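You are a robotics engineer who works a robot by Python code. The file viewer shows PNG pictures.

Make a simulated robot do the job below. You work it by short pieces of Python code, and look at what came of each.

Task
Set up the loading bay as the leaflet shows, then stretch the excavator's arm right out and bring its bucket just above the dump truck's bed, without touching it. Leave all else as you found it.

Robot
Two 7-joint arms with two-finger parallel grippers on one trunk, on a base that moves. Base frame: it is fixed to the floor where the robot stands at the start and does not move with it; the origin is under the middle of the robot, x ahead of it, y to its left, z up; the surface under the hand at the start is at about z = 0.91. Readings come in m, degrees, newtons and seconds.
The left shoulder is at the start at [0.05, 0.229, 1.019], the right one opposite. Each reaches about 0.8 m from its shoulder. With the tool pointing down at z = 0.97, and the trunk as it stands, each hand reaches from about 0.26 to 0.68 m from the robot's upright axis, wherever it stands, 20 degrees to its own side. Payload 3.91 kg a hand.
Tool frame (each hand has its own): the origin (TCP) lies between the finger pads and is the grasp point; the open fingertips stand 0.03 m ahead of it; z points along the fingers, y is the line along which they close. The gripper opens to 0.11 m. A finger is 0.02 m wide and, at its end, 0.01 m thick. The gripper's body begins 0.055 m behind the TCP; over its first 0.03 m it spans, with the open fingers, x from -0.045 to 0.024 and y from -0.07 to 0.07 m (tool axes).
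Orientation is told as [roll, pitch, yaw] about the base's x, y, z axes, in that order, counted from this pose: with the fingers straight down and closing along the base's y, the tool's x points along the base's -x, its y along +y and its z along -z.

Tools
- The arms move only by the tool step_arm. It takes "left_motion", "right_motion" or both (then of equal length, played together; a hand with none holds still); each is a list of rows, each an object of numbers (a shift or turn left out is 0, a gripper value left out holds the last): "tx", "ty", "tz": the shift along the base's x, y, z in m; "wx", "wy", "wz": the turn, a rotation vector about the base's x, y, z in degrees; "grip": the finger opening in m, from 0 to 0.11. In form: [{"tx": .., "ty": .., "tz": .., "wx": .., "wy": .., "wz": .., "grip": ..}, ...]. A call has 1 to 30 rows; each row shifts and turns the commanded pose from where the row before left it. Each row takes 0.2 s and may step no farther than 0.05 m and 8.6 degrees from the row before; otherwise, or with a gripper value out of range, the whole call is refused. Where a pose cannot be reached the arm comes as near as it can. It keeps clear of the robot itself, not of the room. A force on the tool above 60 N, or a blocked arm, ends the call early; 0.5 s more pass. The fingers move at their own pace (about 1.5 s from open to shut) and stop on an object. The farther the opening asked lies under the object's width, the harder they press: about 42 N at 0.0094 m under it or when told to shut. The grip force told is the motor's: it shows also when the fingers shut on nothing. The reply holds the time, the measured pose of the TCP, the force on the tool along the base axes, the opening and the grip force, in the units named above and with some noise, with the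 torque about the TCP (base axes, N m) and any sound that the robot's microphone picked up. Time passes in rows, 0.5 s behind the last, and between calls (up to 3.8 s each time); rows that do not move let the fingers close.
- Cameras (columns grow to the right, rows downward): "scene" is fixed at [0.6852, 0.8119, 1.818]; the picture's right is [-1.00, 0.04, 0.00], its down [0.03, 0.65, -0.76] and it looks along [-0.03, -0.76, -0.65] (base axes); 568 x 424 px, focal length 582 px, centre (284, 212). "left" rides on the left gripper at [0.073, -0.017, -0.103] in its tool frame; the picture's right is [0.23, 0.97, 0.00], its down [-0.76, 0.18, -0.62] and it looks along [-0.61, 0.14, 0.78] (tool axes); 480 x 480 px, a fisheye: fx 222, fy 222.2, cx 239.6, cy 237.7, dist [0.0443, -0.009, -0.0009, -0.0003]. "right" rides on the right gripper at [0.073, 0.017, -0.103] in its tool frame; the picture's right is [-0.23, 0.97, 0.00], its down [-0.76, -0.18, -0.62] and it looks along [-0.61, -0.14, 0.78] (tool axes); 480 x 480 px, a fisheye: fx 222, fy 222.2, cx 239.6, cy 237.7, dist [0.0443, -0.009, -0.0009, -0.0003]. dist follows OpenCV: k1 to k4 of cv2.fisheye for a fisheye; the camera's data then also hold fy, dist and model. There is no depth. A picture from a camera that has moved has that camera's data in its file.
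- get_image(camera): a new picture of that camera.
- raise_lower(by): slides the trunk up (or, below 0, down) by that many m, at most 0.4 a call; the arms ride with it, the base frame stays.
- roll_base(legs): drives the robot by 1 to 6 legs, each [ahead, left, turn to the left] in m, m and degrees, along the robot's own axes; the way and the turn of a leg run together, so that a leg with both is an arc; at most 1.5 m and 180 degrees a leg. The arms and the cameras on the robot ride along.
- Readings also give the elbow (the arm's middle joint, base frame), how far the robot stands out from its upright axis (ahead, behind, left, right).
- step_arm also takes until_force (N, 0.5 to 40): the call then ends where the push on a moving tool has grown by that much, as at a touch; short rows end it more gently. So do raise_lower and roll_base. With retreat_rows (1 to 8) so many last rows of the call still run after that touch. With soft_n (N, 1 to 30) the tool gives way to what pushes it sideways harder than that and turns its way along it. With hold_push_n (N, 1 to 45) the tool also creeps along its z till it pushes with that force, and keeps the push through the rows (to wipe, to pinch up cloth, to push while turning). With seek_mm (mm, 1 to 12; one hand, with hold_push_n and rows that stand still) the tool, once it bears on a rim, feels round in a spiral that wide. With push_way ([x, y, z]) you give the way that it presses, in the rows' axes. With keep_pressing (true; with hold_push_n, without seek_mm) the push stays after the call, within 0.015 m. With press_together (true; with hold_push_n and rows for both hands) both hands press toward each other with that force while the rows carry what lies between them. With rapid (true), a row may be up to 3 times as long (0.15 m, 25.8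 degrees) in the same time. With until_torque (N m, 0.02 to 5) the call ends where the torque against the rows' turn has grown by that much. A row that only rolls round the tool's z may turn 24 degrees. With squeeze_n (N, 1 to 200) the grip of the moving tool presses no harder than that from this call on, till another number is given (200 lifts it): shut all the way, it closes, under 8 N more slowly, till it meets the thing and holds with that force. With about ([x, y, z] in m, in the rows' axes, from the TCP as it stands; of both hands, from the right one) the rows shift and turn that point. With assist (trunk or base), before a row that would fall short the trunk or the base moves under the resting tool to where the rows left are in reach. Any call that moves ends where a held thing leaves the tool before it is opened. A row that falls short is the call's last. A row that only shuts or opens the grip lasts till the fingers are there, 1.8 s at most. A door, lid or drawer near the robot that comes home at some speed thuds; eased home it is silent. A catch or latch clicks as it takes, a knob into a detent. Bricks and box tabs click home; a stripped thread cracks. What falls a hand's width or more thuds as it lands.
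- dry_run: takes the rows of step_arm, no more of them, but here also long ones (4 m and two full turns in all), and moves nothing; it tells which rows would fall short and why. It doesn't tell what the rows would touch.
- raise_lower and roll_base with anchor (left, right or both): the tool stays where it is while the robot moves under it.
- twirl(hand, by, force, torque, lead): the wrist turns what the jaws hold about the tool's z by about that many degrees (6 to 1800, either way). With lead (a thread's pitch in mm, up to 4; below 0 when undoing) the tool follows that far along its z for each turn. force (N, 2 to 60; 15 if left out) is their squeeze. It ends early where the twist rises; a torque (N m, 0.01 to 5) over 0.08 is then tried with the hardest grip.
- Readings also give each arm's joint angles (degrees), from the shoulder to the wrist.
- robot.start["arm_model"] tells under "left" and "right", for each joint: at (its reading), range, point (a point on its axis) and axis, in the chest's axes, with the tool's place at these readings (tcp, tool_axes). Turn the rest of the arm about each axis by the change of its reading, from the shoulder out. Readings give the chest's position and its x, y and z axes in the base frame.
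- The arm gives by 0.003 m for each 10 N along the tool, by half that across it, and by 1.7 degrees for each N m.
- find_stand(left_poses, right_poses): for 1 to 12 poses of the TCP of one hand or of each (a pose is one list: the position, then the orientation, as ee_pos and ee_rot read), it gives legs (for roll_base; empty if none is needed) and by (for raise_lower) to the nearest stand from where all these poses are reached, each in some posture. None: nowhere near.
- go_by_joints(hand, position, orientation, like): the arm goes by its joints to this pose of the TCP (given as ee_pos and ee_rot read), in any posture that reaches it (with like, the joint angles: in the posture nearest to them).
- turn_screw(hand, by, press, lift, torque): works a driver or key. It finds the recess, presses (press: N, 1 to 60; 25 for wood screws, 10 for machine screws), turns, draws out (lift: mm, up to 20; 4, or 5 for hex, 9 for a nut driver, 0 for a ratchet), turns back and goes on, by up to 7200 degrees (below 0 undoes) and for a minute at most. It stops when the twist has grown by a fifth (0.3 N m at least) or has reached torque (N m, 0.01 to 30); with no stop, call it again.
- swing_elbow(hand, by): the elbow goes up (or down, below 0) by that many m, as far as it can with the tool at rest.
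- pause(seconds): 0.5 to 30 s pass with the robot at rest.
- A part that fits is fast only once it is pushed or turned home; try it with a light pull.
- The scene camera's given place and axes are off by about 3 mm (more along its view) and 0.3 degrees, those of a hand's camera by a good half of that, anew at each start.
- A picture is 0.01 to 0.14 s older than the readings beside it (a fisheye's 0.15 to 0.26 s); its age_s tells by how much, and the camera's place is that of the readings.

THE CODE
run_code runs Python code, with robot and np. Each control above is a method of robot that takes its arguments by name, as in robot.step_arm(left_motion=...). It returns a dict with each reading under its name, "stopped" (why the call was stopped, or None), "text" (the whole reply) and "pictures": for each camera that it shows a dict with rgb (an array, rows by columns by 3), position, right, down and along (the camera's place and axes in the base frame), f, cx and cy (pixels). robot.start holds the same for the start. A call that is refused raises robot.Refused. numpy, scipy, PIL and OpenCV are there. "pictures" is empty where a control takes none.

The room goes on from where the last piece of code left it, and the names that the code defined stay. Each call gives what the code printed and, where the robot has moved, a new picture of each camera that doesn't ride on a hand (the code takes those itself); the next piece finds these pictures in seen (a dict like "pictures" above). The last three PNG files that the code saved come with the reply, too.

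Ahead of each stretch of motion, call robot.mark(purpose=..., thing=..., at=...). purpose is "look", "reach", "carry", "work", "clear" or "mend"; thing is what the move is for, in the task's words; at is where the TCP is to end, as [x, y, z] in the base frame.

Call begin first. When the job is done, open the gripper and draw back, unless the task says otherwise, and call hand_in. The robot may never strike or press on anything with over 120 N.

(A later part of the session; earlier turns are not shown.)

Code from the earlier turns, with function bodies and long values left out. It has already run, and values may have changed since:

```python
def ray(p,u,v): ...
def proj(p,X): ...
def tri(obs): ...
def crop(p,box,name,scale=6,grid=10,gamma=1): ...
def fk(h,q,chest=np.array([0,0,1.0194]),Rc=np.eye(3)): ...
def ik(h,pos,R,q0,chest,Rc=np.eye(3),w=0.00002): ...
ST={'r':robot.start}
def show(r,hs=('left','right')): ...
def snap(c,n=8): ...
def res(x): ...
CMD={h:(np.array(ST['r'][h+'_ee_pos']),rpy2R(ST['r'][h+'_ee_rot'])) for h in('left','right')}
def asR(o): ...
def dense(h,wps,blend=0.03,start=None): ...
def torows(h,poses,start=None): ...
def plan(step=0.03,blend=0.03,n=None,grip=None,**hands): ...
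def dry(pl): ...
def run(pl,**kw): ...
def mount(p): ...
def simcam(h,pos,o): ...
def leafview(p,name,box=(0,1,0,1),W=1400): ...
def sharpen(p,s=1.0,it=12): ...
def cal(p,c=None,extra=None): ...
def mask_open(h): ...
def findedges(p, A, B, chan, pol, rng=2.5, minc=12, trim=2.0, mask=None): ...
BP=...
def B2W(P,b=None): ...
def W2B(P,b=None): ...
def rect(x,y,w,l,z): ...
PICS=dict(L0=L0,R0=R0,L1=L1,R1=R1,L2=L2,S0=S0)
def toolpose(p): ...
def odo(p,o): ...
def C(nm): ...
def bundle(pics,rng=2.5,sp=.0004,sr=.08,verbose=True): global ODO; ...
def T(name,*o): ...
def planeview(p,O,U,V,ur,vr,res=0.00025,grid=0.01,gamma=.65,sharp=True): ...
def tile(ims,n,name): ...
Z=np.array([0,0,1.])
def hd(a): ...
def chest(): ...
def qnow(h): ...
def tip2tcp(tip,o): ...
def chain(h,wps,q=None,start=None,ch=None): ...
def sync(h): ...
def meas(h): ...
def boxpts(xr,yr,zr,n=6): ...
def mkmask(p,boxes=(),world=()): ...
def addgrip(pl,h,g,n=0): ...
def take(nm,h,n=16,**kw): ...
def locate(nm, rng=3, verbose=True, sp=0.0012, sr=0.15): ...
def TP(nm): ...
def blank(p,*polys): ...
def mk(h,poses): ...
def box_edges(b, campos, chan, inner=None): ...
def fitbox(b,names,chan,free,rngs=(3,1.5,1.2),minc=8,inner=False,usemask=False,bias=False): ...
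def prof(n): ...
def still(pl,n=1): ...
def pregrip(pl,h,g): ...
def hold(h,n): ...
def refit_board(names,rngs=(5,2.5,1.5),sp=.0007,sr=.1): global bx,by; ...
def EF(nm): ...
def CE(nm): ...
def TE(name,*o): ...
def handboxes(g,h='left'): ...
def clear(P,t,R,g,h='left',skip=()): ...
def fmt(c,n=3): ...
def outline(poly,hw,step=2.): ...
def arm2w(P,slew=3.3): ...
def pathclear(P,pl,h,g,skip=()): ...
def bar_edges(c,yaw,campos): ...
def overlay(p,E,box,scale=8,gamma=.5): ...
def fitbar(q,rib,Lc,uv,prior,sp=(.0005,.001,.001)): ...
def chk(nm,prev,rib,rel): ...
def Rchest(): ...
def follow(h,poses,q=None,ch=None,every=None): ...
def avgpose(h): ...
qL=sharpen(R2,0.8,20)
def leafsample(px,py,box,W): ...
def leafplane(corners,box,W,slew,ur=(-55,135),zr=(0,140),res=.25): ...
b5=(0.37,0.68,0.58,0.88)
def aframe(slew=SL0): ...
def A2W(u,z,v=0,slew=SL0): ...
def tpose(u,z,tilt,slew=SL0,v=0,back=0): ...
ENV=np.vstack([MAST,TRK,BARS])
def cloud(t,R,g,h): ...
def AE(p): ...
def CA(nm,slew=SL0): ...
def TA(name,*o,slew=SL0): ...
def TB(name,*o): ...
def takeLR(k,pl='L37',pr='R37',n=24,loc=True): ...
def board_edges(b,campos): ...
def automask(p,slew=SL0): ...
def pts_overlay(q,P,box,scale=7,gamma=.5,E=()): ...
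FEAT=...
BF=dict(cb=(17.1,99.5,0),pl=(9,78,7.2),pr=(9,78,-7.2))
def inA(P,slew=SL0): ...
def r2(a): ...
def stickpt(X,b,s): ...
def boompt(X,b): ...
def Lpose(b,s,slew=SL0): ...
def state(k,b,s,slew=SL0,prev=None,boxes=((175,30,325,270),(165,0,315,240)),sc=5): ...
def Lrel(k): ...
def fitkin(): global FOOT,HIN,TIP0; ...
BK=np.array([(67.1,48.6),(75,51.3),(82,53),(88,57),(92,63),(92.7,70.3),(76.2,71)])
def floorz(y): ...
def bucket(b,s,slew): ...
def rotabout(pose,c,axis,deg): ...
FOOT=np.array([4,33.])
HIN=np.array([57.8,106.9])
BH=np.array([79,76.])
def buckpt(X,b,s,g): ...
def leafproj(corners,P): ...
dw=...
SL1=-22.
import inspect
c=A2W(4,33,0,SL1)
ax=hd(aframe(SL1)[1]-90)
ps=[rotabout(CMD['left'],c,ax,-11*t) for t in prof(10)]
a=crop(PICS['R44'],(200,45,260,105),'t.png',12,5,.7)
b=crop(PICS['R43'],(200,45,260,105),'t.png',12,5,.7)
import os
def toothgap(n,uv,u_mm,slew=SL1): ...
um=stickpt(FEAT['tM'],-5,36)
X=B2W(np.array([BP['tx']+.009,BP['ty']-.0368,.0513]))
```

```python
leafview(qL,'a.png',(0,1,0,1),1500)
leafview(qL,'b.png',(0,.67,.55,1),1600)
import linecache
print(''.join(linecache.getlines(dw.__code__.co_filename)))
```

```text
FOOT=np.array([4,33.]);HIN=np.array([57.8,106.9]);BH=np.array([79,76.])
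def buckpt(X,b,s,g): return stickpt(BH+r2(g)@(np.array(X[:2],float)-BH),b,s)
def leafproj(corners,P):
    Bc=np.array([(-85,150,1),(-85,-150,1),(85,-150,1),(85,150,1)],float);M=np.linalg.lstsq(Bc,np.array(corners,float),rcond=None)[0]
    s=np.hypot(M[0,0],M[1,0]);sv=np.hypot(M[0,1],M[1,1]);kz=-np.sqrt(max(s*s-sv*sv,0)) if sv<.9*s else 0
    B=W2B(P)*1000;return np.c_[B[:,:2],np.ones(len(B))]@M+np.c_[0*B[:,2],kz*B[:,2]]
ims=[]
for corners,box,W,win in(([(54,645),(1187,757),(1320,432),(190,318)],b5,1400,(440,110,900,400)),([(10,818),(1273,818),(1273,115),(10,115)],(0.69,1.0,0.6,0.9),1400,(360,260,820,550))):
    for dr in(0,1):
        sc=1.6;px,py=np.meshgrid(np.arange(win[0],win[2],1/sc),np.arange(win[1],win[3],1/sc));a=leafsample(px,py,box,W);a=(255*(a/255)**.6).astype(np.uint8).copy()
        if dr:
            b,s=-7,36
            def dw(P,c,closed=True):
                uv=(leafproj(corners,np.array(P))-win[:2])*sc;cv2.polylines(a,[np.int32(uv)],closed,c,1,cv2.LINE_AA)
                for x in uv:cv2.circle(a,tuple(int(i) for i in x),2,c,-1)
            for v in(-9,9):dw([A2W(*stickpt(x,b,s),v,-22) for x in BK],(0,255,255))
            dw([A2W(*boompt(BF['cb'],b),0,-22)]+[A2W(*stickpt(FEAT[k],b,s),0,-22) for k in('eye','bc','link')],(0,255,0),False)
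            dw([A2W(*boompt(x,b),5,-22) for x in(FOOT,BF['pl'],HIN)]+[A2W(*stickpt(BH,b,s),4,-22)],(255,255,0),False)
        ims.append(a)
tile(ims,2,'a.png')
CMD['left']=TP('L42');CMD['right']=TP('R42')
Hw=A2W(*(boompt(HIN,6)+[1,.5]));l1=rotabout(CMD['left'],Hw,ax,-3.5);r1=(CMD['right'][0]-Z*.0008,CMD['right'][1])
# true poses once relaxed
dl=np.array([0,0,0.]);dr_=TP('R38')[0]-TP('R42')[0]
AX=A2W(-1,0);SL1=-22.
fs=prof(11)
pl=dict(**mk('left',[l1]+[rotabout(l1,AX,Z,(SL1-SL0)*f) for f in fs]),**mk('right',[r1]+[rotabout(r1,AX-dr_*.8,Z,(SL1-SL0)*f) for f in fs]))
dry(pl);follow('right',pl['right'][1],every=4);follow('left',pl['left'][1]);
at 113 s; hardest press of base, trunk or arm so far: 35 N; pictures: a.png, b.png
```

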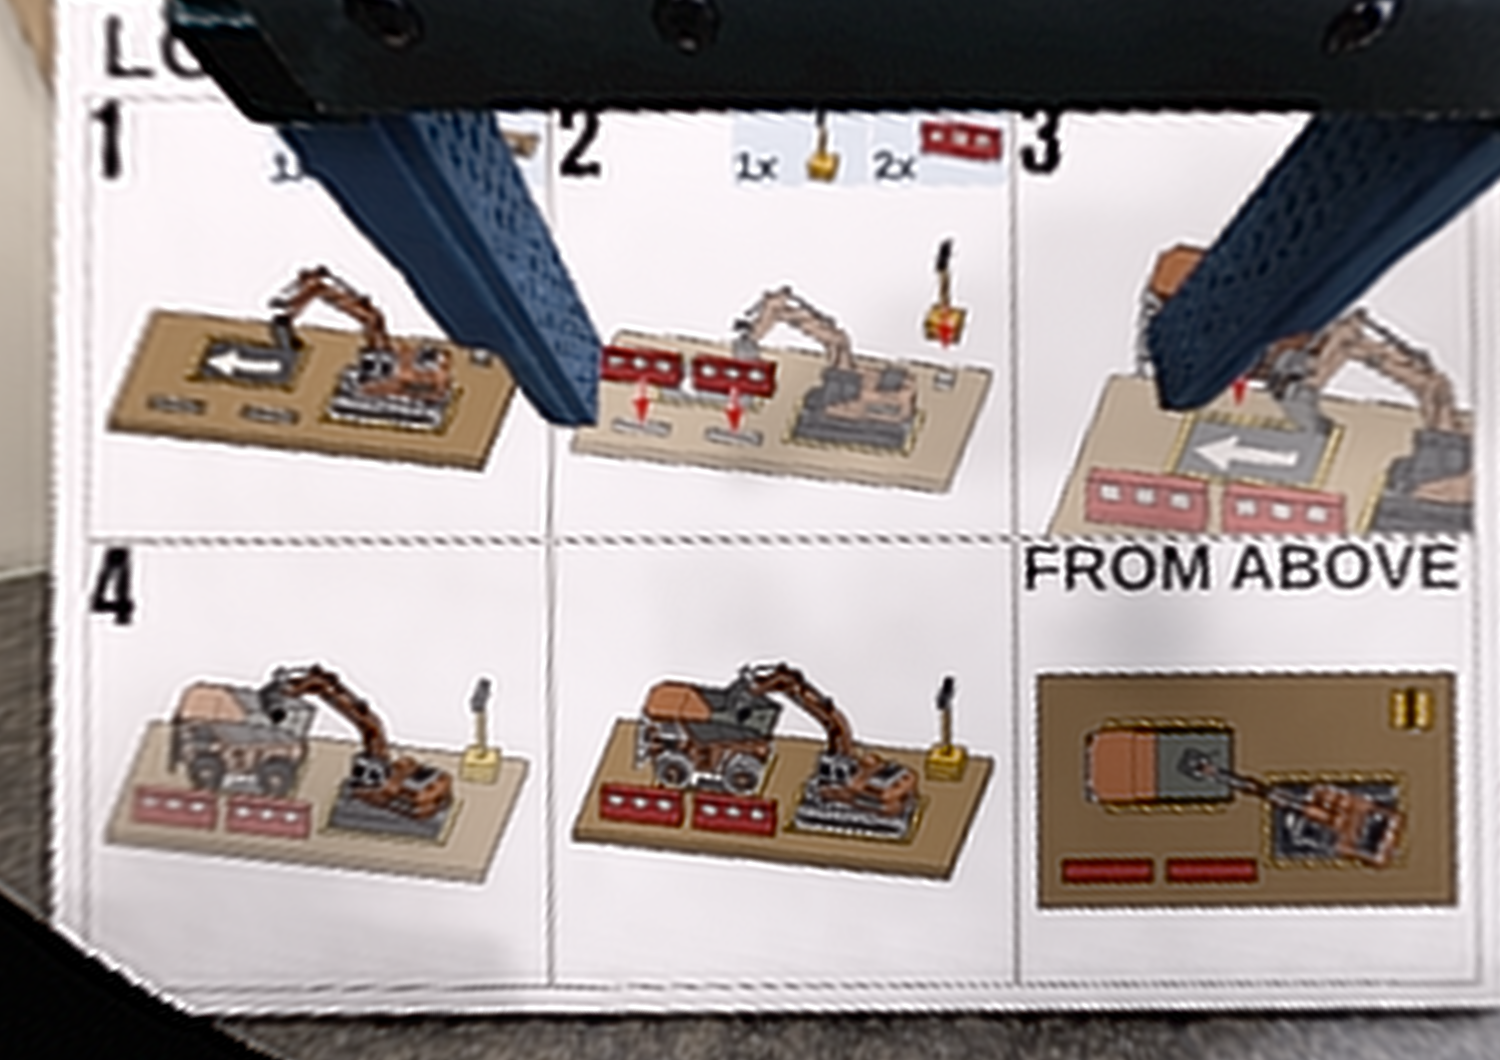

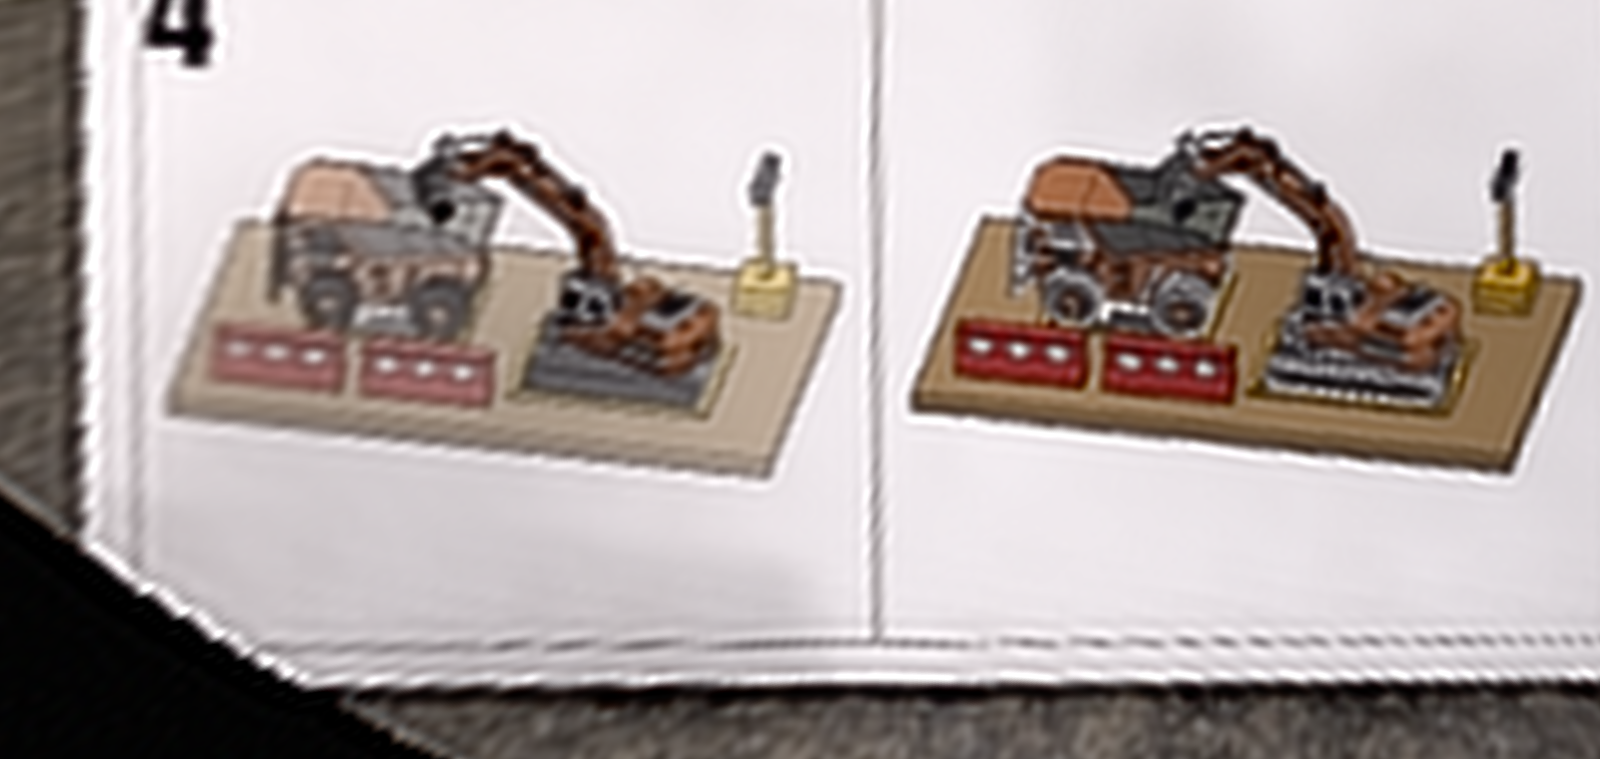

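```python
ims=[]
for corners,box,W,win in(([(54,645),(1187,757),(1320,432),(190,318)],b5,1400,(440,110,900,400)),([(10,818),(1273,818),(1273,115),(10,115)],(0.69,1.0,0.6,0.9),1400,(360,260,820,550))):
    for dr in(0,1):
        sc=1.6;px,py=np.meshgrid(np.arange(win[0],win[2],1/sc),np.arange(win[1],win[3],1/sc));a=leafsample(px,py,box,W);a=(255*(a/255)**.6).astype(np.uint8).copy()
        if dr:
            b,s=-5,36
            for v in(-9,9):dw([A2W(*(stickpt(x,b,s)+[1.5,-.7]),v,-22) for x in BK],(0,255,255))
            dw([A2W(*boompt(BF['cb'],b),0,-22)]+[A2W(*stickpt(FEAT[k],b,s),0,-22) for k in('eye','bc','link')],(0,255,0),False)
            dw([A2W(*boompt(x,b),5,-22) for x in(FOOT,BF['pl'],HIN)]+[A2W(*stickpt(BH,b,s),4,-22)],(255,255,0),False)
        ims.append(a)
tile(ims,2,'a.png')
print(ST['r']['text'])
```

```text
clock: 113.2
left_ee_pos: [0.5589, 0.0254, 1.0356]
left_ee_rot: [0.0, -14.5, -118.2]
left_force: [-2.0, -2.6, -1.8]
left_mean force: [-1.71, -2.03, -2.24]
left_moment: [-0.09, 0.02, 0.03]
left_finger_gap: 0.0082
left_grip_force: 25.5
left_joint angles: [87.8, 35.3, -76.3, 107.1, 99.7, -90.2, -31.3]
left_elbow: [0.5463, 0.3593, 1.1535]
right_ee_pos: [0.4971, -0.087, 0.9716]
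right_ee_rot: [-0.1, 52.6, -118.3]
right_force: [2.0, 2.5, 3.1]
right_mean force: [2.3, 2.49, 3.0]
right_moment: [0.07, 0.01, -0.11]
right_finger_gap: 0.0431
right_grip_force: 20.3
right_joint angles: [120.4, 41.0, -141.7, 127.7, -61.4, 0.2, -27.6]
right_elbow: [0.2944, -0.4223, 1.2669]
left joints allow a turn about the tool's z of: [140.0, -240.0]
trunk travel left (down, up): [-0.38, 0.123]
robot x, y, heading: [0.1404, 0.059, -14.2]
stands out: [0.479, 0.295, 0.456, 0.495]
chest position: [0.1395, 0.0547, 1.1594]
chest axes: [[0.9693, -0.246, 0.0], [0.246, 0.9693, 0.0], [0.0, 0.0, 1.0]]
hardest press of base, trunk or arm so far: 35 N
stops so far: 2
at 113 s; hardest press of base, trunk or arm so far: 35 N; pictures: a.png
```

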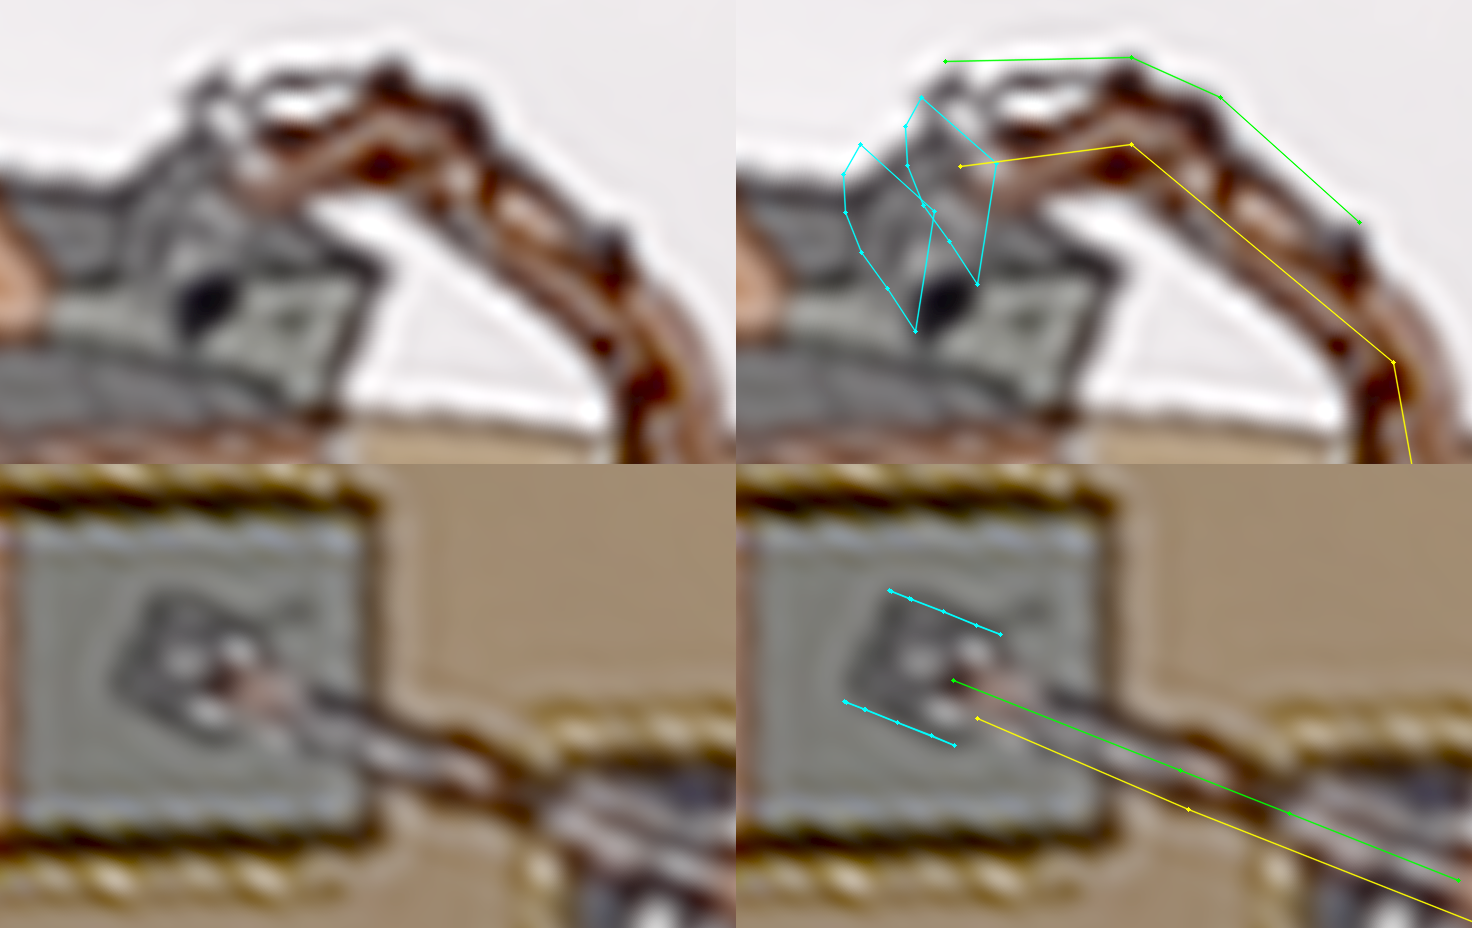

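```python
corners=[(54,645),(1187,757),(1320,432),(190,318)];win=np.array((440,110))
def bay(x,y,z): return B2W(np.array([BP['tx']+x/1000,BP['ty']+y/1000,z/1000]))
print((leafproj(corners,np.array([bay(9,-36.8,51.3),bay(9,-36.8,52.3),bay(-9,-36.8,51.3),bay(7.8,-27.6,56.7),bay(7.8,-27.6,floorz(-27.6))]))-win)*1.6)
print(CMD['left'][0],TP('L44')[0],(CMD['left'][0]-TP('L44')[0])*1000)
print(CMD['right'][0],TP('R44')[0])
for n in ('L36','L37','L38','L41','L42','L43','L44','R35','R36','R37','R38','R41','R42','R43','R44'):
    print(n,PICS[n].keys() if n=='L36' else '')
```

```text
[[298.5245 316.6353]
 [298.5245 311.3209]
 [275.7386 371.8635]
 [241.4865 286.0751]
 [241.4865 326.0337]]
[0.5593 0.026  1.0366] [0.5591 0.027  1.0358] [ 0.226  -1.0233  0.7575]
[ 0.496  -0.089   0.9712] [ 0.4965 -0.0897  0.9709]
L36 dict_keys(['position', 'right', 'down', 'along', 'f', 'cx', 'cy', 'fy', 'dist', 'model', 'age_s', 'rgb', 'rgbf', 'cam', 'tcp', 'rpy', 'gap', 'mask', 'obs'])
L37 
L38 
L41 
L42 
L43 
L44 
R35 
R36 
R37 
R38 
R41 
R42 
R43 
R44
at 113 s; hardest press of base, trunk or arm so far: 35 N; pictures: none, as the robot has not moved
```

```python
ps=[rotabout(CMD['left'],c,ax,-1.0*t) for t in (.6,1)]
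c=A2W(4,33,0,SL1);ax=hd(aframe(SL1)[1]-90)
ps=[rotabout(CMD['left'],c,ax,-1.0*t) for t in (.6,1)]
robot.mark(purpose='work',thing="excavator's arm: bucket just above the dump truck's bed",at=ps[-1][0].round(4).tolist())
r=run(mk('left',ps))
takeLR(45,n=12)
robot.mark(purpose='clear',thing="excavator's arm",at=ps[-1][0].round(4).tolist())
r=run(pregrip({'left':([],[])},'left',.028))
takeLR(46)
state(45,-6,36,SL1,44,boxes=((175,60,325,300),(150,0,300,240)),sc=5)
state(46,-6,36,SL1,45,boxes=((175,60,325,300),(150,0,300,240)),sc=5)
tile([crop(PICS[n],(175,10,245,110),'b.png',8,5,.7) for n in('R44','R45','R46')],3,'b.png')
```

```text
t 113.8 stopped: None chest [0.1396, 0.0548, 1.1594]
  left [0.5589, 0.0279, 1.0332] [-0.4, -15.8, -117.9] F [-2.6, -3.4, -3.0] M [-0.08, 0.01, -0.02] gap 0.0082 26.0 q [87.1, 36.2, -75.8, 107.2, 100.1, -89.3, -31.9]
  >> left joints allow a turn about the tool's z of: [140.0, -210.0]
  >> hardest press of base, trunk or arm so far: 35 N
  >> stops so far: 2
  err mm [-1.   0.4 -0.4] deg [-0.28 -0.22 -0.19]
t 115.5 stopped: None chest [0.1395, 0.0548, 1.1594]
  left [0.5585, 0.0276, 1.0329] [-0.3, -15.9, -117.9] F [-0.5, 0.2, 0.3] M [0.01, 0.03, -0.05] gap 0.0284 0.2 q [87.0, 36.2, -75.8, 107.3, 100.1, -89.2, -31.8]
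  >> left joints allow a turn about the tool's z of: [140.0, -210.0]
  >> hardest press of base, trunk or arm so far: 35 N
  >> stops so far: 2
  err mm [-0.9 -0.2 -2.5] deg [-0.32 -0.22 -0.09]
L45 831 med 0.20 bias 0.00 tool [0.56   0.0285 1.0346] [   0.03  -15.58 -117.73] vs reading [ 0.9  0.8 -0.2]
 tip [82.4 83.8 -1.5]
R45 570 med 0.19 bias 0.00 tool [ 0.4966 -0.0894  0.971 ] [   0.07   52.59 -118.07] vs reading [ 1.  -0.7  0.5]
 tip [-19.6  30.9  -0.8]
 want left tip [80.5 84.3] -17.1
L46 782 med 0.20 bias 0.00 tool [0.5595 0.0282 1.0339] [  -0.07  -16.   -117.81] vs reading [0.4 1.1 1.3]
 tip [81.6 83.1 -1.2]
R46 563 med 0.18 bias 0.00 tool [ 0.4961 -0.0903  0.9711] [   0.08   52.39 -118.04] vs reading [ 0.1 -1.1  0.1]
 tip [-20.7  30.8  -0.7]
 want left tip [80.5 84.3] -17.1
at 115 s; hardest press of base, trunk or arm so far: 35 N; pictures: scene, a.png, b.png
```

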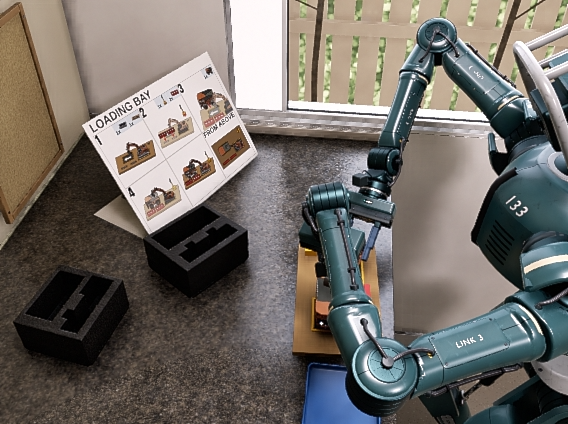

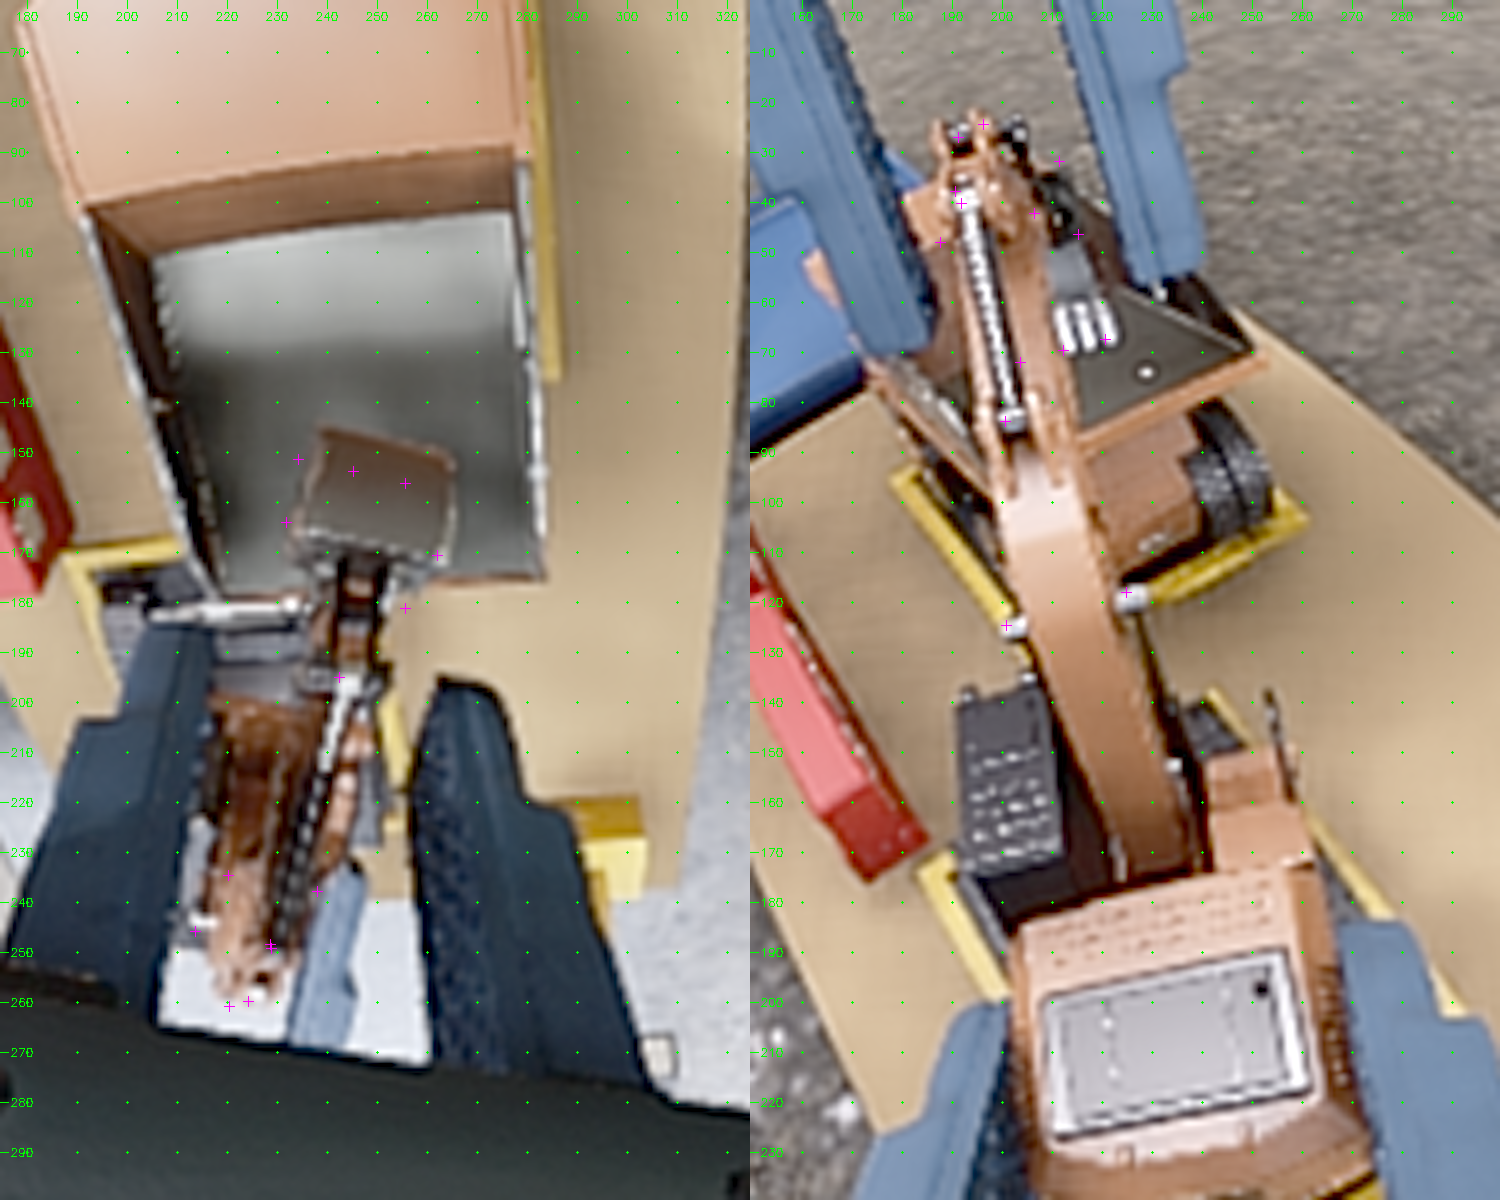

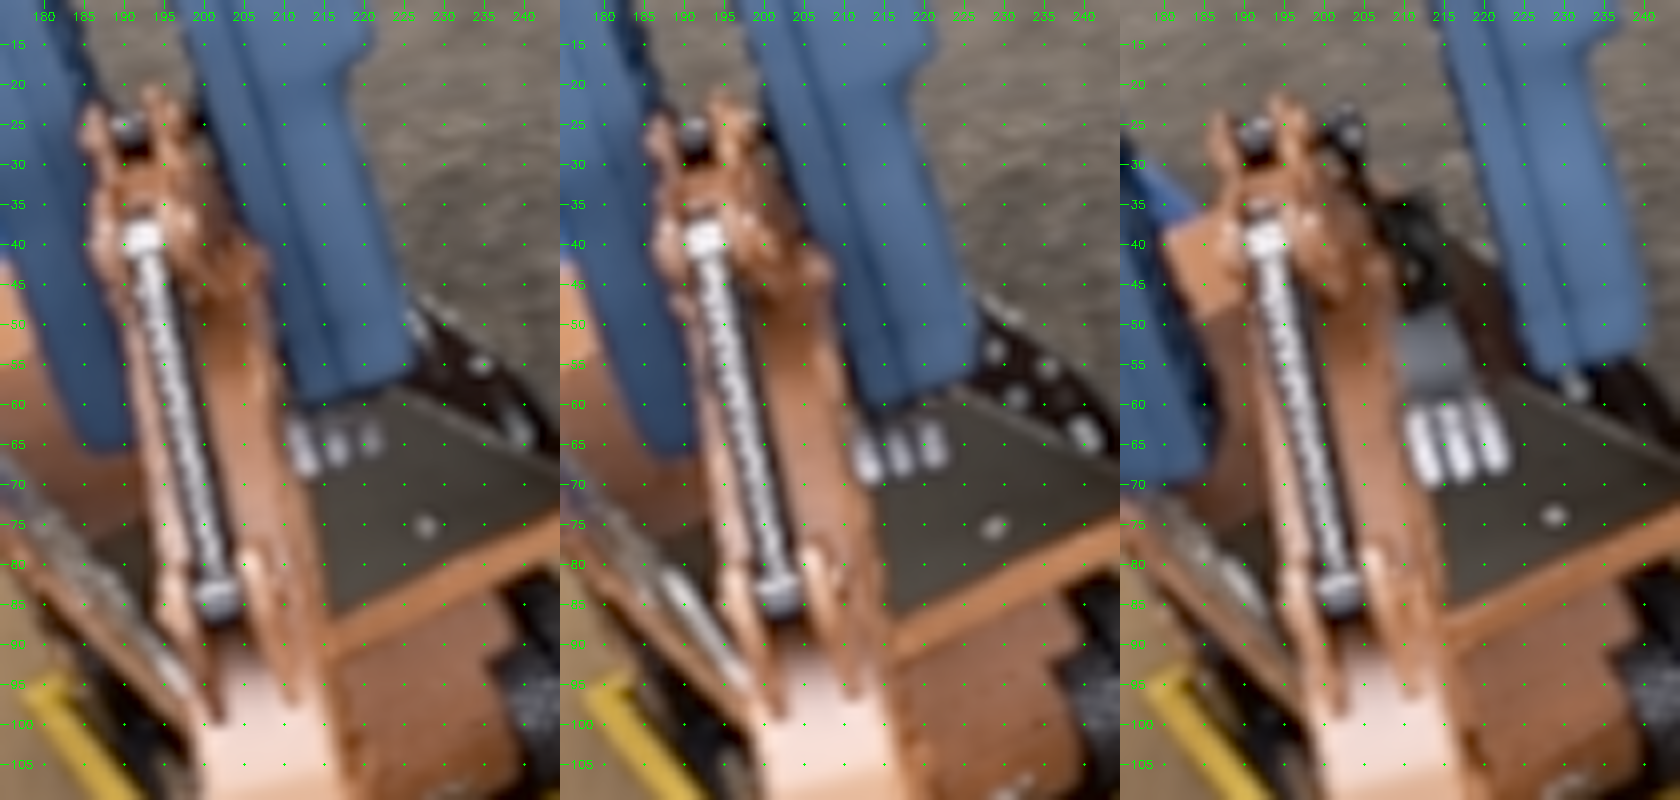

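```python
um=stickpt(FEAT['tM'],-6,36);print(um)
for du in(-1,0.5,2):
    for uv in((213.6,70.3),(217.8,69.6),(222,68.4)): toothgap('R46',uv,um[0]+du)
print(ST['r']['text'])
print([ (n,np.shape(globals()[n])) for n in('MAST','TRK','BARS','ENV')])
```

```text
[102.434   55.0323]
[101.4  54.3  -1.5] [ -0.  -26.7  55.3] gap 6.3
[101.4  53.9  -5.2] [  3.4 -28.1  54.9] gap 5.6
[101.4  54.   -9. ] [  7.  -29.5  55. ] gap 5.5
[102.9  53.4  -1.4] [  0.4 -25.3  54.4] gap 5.6
[102.9  52.9  -5.1] [  3.9 -26.6  53.9] gap 4.9
[102.9  53.   -9. ] [  7.4 -28.1  54. ] gap 4.8
[104.4  52.4  -1.3] [  0.9 -23.8  53.4] gap 4.9
[104.4  51.9  -5. ] [  4.3 -25.2  52.9] gap 4.2
[104.4  52.1  -8.9] [  7.9 -26.7  53.1] gap 4.1
clock: 115.5
left_ee_pos: [0.5585, 0.0276, 1.0329]
left_ee_rot: [-0.3, -15.9, -117.9]
left_force: [-0.5, 0.2, 0.3]
left_mean force: [-0.4, -0.09, -0.11]
left_moment: [0.01, 0.03, -0.05]
left_finger_gap: 0.0284
left_grip_force: 0.2
left_joint angles: [87.0, 36.2, -75.8, 107.3, 100.1, -89.2, -31.8]
left_elbow: [0.5385, 0.3628, 1.1525]
right_ee_pos: [0.4965, -0.0876, 0.9716]
right_ee_rot: [0.1, 52.3, -118.1]
right_force: [0.0, 0.0, 3.3]
right_mean force: [0.92, 0.74, 3.65]
right_moment: [-0.01, -0.02, 0.0]
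right_finger_gap: 0.0431
right_grip_force: 20.0
right_joint angles: [120.4, 41.2, -141.7, 127.7, -61.5, 0.5, -27.7]
right_elbow: [0.297, -0.4233, 1.2688]
left joints allow a turn about the tool's z of: [140.0, -210.0]
trunk travel left (down, up): [-0.38, 0.123]
robot x, y, heading: [0.1404, 0.059, -14.2]
stands out: [0.48, 0.295, 0.46, 0.495]
chest position: [0.1395, 0.0548, 1.1594]
chest axes: [[0.9693, -0.246, 0.0001], [0.246, 0.9693, -0.0001], [-0.0001, 0.0001, 1.0]]
hardest press of base, trunk or arm so far: 35 N
stops so far: 2
[('MAST', (512, 3)), ('TRK', (4096, 3)), ('BARS', (1728, 3)), ('ENV', (6336, 3))]
at 115 s; hardest press of base, trunk or arm so far: 35 N; pictures: none, as the robot has not moved
```

```python
t,R=TP('R46')
print(fmt(clear(ENV,t,R,.06,'right')))
p1=(CMD['right'][0]+Z*.0006,CMD['right'][1])
robot.mark(purpose='clear',thing='excavator',at=p1[0].round(4).tolist())
r=run(addgrip(mk('right',[p1]),'right',.06))
takeLR(47)
state(47,-6,36,SL1,46,boxes=((175,60,325,300),(150,0,300,240)),sc=5)
tile([crop(PICS[n],(175,10,245,110),'b.png',8,5,.7) for n in('R46','R47')],2,'b.png')
```

```text
{'fingp': 32.5, 'tipp': 36.9, 'body': 49.1}
t 116.1 stopped: None chest [0.1395, 0.0547, 1.1593]
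  right [0.4964, -0.0867, 0.9715] [0.1, 52.3, -118.1] F [-0.1, -0.4, 0.2] M [0.0, -0.01, -0.01] gap 0.0604 0.1 q [120.6, 40.8, -142.0, 127.8, -61.3, 0.1, -27.6]
  >> right joints allow a turn about the tool's z of: [360.0, -240.0]
  >> hardest press of base, trunk or arm so far: 35 N
  >> stops so far: 2
  err mm [-1.4  1.5 -0.8] deg [-0.28  0.21 -0.26]
L47 777 med 0.20 bias 0.00 tool [0.5594 0.0281 1.0338] [  -0.04  -15.97 -117.83] vs reading [0.4 1.1 1.1]
 tip [81.5 83.  -1.2]
R47 572 med 0.15 bias 0.00 tool [ 0.4958 -0.0895  0.9704] [   0.24   52.42 -117.92] vs reading [ 1.2 -2.1 -0.6]
 tip [-20.1  30.2  -0.2]
 want left tip [80.5 84.3] -17.1
at 116 s; hardest press of base, trunk or arm so far: 35 N; pictures: scene, a.png, b.png
```

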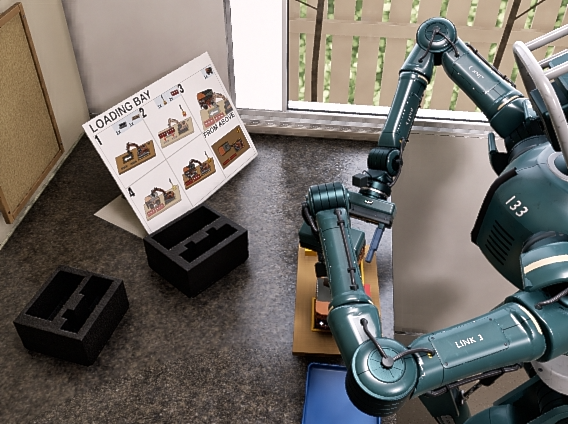

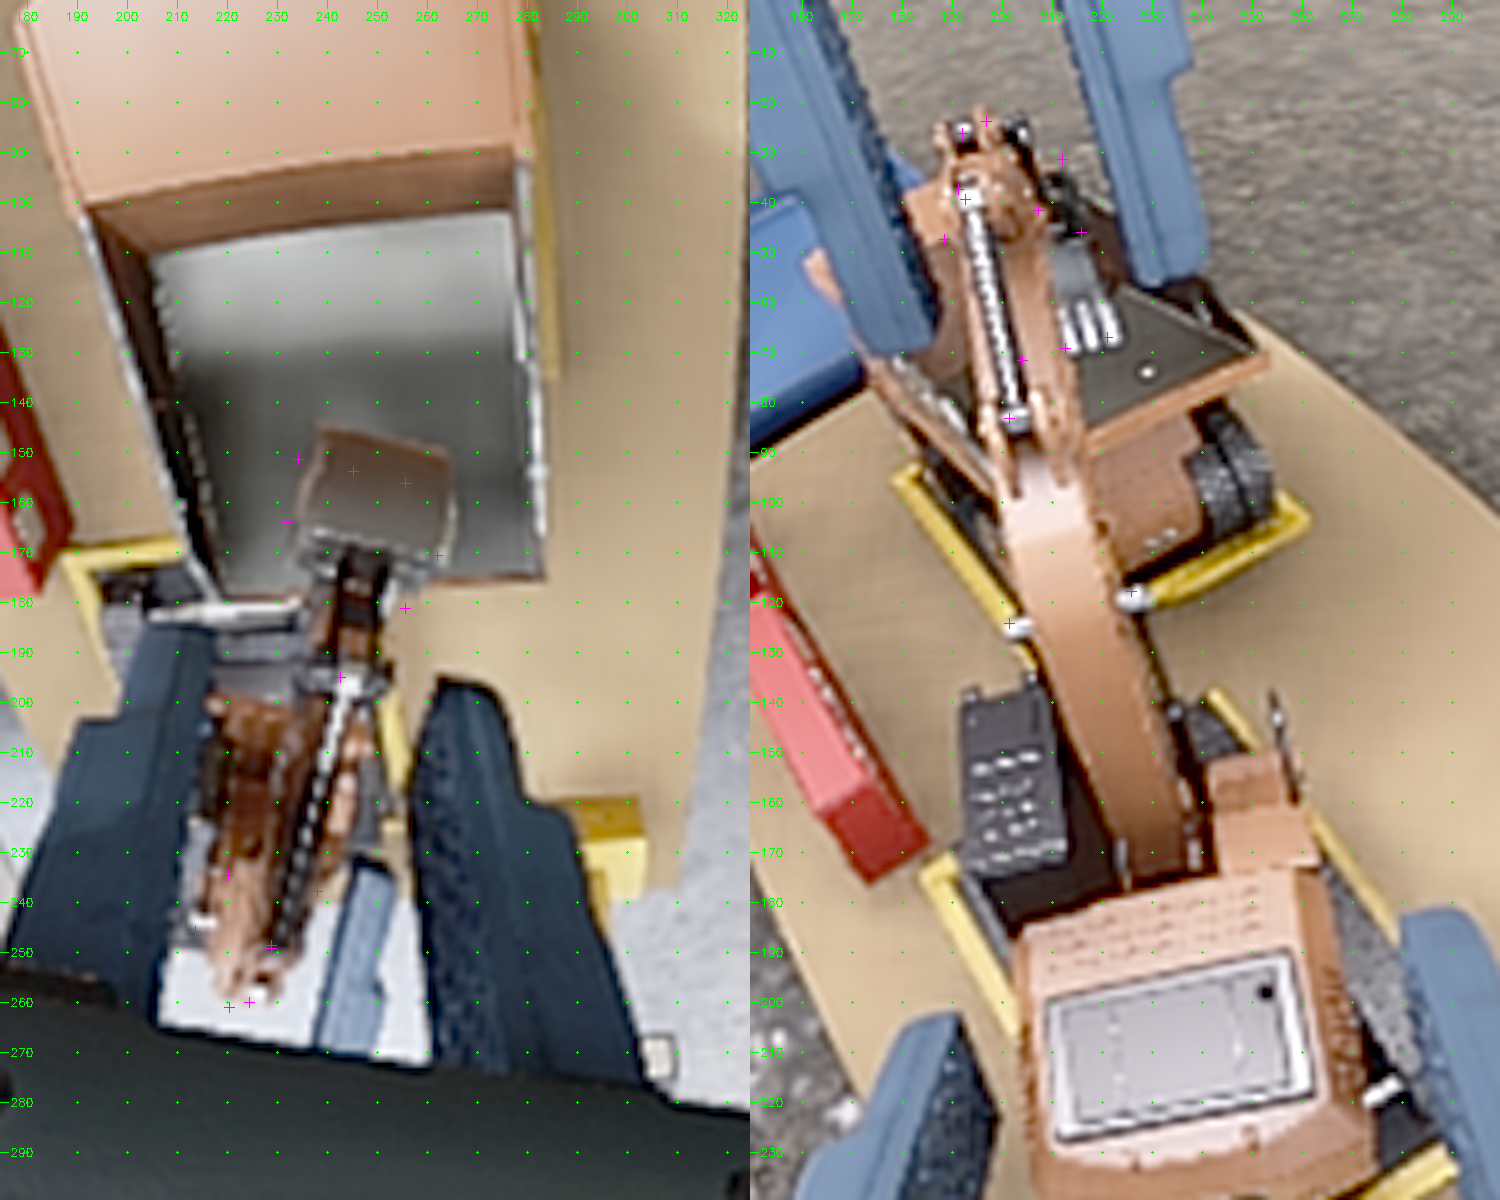

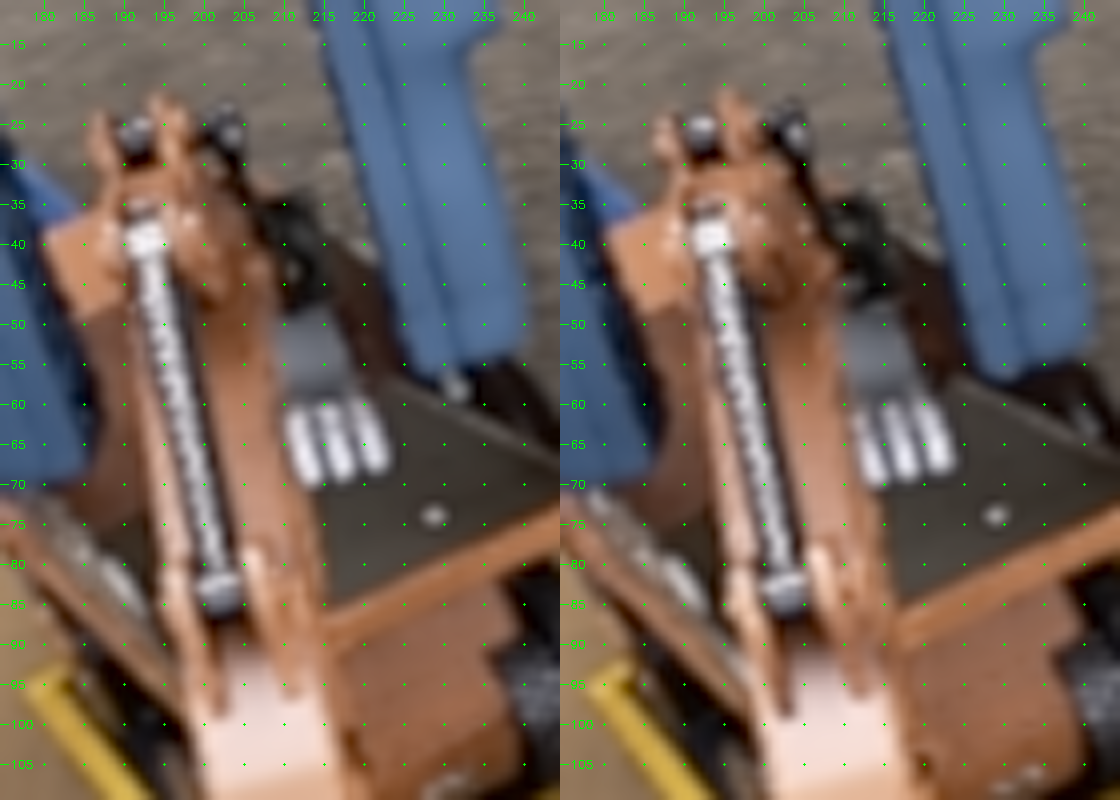

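```python
tl,Rl=CMD['left'];tr,Rr_=CMD['right']
pl=plan(step=.03,blend=.025,left=[(tl-.07*Rl[:,2],Rl),(np.array([.46,.19,1.17]),Rl)],right=[(tr-.065*Rr_[:,2],Rr_),(np.array([.42,-.16,1.08]),Rr_)])
print(len(pl['left'][0]))
dry(pl);follow('left',pl['left'][1],every=2);follow('right',pl['right'][1],every=1)
# excavator cloud
EXC=[A2W(u,z,v,SL1) for u in np.linspace(-44,25,12) for z in np.linspace(18,48,5) for v in np.linspace(-22,22,7)]
EXC+=[A2W(*stickpt(X,-6,36),v,SL1) for X in list(FEAT.values()) for v in(-7,0,7)]+[A2W(*stickpt(X,-6,36),v,SL1) for X in BK for v in(-10,0,10)]+[A2W(*boompt(X,-6),v,SL1) for X in BF.values() for v in(-8,8)]
EXC=np.array(EXC)
for h,g in(('left',.028),('right',.06)):
    print(h,pathclear(EXC,pl,h,g),pathclear(ENV,pl,h,g))
    for p,R in pl[h][1]: print('   ',p.round(3),fmt(clear(EXC,p,R,g,h)))
    print('end',min(clear(np.vstack([EXC,ENV]),*pl[h][1][-1],g,h).values()))
```

```text
12
12 rows; every row is in reach
   0 [0.561 0.03  1.046] [ 88.  36. -75. 106. 102. -91. -32.] 0.0 0.0 elbow [0.54 0.36 1.16]
   2 [0.566 0.043 1.092] [ 93.  37. -72. 104. 107. -96. -33.] 0.0 0.0 elbow [0.54 0.37 1.18]
   4 [0.544 0.078 1.118] [ 95.  43. -69. 110. 112. -98. -31.] 0.0 0.0 elbow [0.52 0.4  1.19]
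   6 [0.513 0.12  1.138] [  97.   51.  -65.  118.  118. -101.  -29.] 0.0 0.0 elbow [0.5  0.43 1.19]
   8 [0.482 0.161 1.157] [  99.   58.  -61.  123.  125. -103.  -28.] 0.0 0.0 elbow [0.48 0.47 1.2 ]
   10 [0.462 0.187 1.169] [ 101.   63.  -59.  126.  130. -105.  -28.] 0.0 0.0 elbow [0.46 0.49 1.2 ]
   11 [0.46 0.19 1.17] [ 101.   64.  -59.  126.  131. -105.  -28.] 0.0 0.0 elbow [0.45 0.49 1.2 ]
   0 [ 0.494 -0.094  0.976] [ 120.   44. -140.  128.  -62.    3.  -29.] 0.0 0.0 elbow [ 0.28 -0.43  1.26]
   1 [ 0.489 -0.103  0.984] [ 121.   48. -139.  129.  -61.    7.  -30.] 0.0 0.0 elbow [ 0.27 -0.44  1.26]
   2 [ 0.483 -0.114  0.994] [ 121.   52. -138.  130.  -60.   11.  -32.] 0.0 0.0 elbow [ 0.25 -0.45  1.25]
   3 [ 0.476 -0.125  1.004] [ 123.   57. -136.  131.  -59.   15.  -34.] 0.0 0.0 elbow [ 0.23 -0.46  1.24]
   4 [ 0.469 -0.133  1.014] [ 125.   60. -136.  133.  -58.   18.  -35.] 0.0 0.0 elbow [ 0.21 -0.47  1.24]
   5 [ 0.461 -0.14   1.026] [ 127.   64. -136.  134.  -58.   22.  -35.] 0.0 0.0 elbow [ 0.19 -0.47  1.24]
   6 [ 0.452 -0.144  1.038] [ 130.   67. -136.  136.  -57.   25.  -34.] 0.0 0.0 elbow [ 0.17 -0.48  1.24]
   7 [ 0.442 -0.149  1.05 ] [ 133.   70. -136.  137.  -57.   28.  -34.] 0.0 0.0 elbow [ 0.16 -0.48  1.23]
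   8 [ 0.433 -0.154  1.063] [ 136.   73. -135.  138.  -57.   32.  -33.] 0.0 0.0 elbow [ 0.14 -0.48  1.22]
   9 [ 0.426 -0.157  1.073] [ 139.   76. -135.  139.  -56.   35.  -32.] 0.0 0.0 elbow [ 0.13 -0.48  1.22]
   10 [ 0.421 -0.159  1.078] [ 140.   77. -134.  140.  -56.   37.  -31.] 0.0 0.0 elbow [ 0.12 -0.49  1.21]
   11 [ 0.42 -0.16  1.08] [ 140.   77. -134.  140.  -56.   38.  -31.] 0.0 0.0 elbow [ 0.12 -0.49  1.21]
left {'tipm': 9.7, 'tipp': 11.1, 'fingm': 11.4} {'tipp': 19.9, 'tipm': 20.3, 'fingp': 45.5}
    [0.561 0.03  1.046] {'tipm': 9.7, 'tipp': 12.2, 'fingm': 16.4}
    [0.564 0.035 1.067] {'tipm': 13.8, 'tipp': 15.8, 'fingm': 36.6}
    [0.566 0.043 1.092] {'tipp': 36.7, 'tipm': 36.7, 'fingp': 62.5}
    [0.559 0.058 1.109] {'tipp': 55.0, 'tipm': 58.9, 'fingp': 81.0}
    [0.544 0.078 1.118] {'tipp': 68.1, 'tipm': 80.8, 'fingp': 94.7}
    [0.528 0.099 1.128] {'tipp': 85.1, 'tipm': 104.5, 'fingp': 109.2}
    [0.513 0.12  1.138] {'tipp': 105.9, 'fingp': 127.5, 'tipm': 129.2}
    [0.497 0.14  1.147] {'tipp': 129.2, 'fingp': 148.5, 'tipm': 154.7}
    [0.482 0.161 1.157] {'tipp': 153.9, 'fingp': 171.3, 'tipm': 180.9}
    [0.469 0.178 1.164] {'tipp': 174.3, 'fingp': 190.5, 'tipm': 202.0}
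    [0.462 0.187 1.169] {'tipp': 186.0, 'fingp': 201.7, 'tipm': 214.2}
    [0.46 0.19 1.17] {'tipp': 189.8, 'fingp': 205.3, 'tipm': 218.0}
end 0.17395799030798428
right {'tipp': 7.9, 'fingp': 7.9, 'tipm': 8.0} {'fingp': 33.5, 'tipp': 37.5, 'body': 50.7}
    [ 0.494 -0.094  0.976] {'tipp': 7.9, 'tipm': 8.0, 'fingp': 9.0}
    [ 0.489 -0.103  0.984] {'tipp': 7.9, 'tipm': 8.0, 'fingm': 19.0}
    [ 0.483 -0.114  0.994] {'tipp': 10.2, 'tipm': 10.2, 'fingm': 34.2}
    [ 0.476 -0.125  1.004] {'tipp': 23.4, 'tipm': 23.8, 'fingp': 49.8}
    [ 0.469 -0.133  1.014] {'tipp': 37.9, 'tipm': 39.0, 'fingp': 64.7}
    [ 0.461 -0.14   1.026] {'tipp': 52.2, 'tipm': 54.3, 'fingp': 79.2}
    [ 0.452 -0.144  1.038] {'tipp': 66.5, 'tipm': 69.7, 'fingp': 93.4}
    [ 0.442 -0.149  1.05 ] {'tipp': 80.8, 'tipm': 85.2, 'fingp': 107.7}
    [ 0.433 -0.154  1.063] {'tipp': 95.4, 'tipm': 101.0, 'fingp': 122.1}
    [ 0.426 -0.157  1.073] {'tipp': 107.2, 'tipm': 113.8, 'fingp': 133.9}
    [ 0.421 -0.159  1.078] {'tipp': 113.7, 'tipm': 120.7, 'fingp': 140.2}
    [ 0.42 -0.16  1.08] {'tipp': 116.0, 'tipm': 123.2, 'fingp': 142.5}
end 0.11595471142865844
at 116 s; hardest press of base, trunk or arm so far: 35 N; pictures: scene
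```

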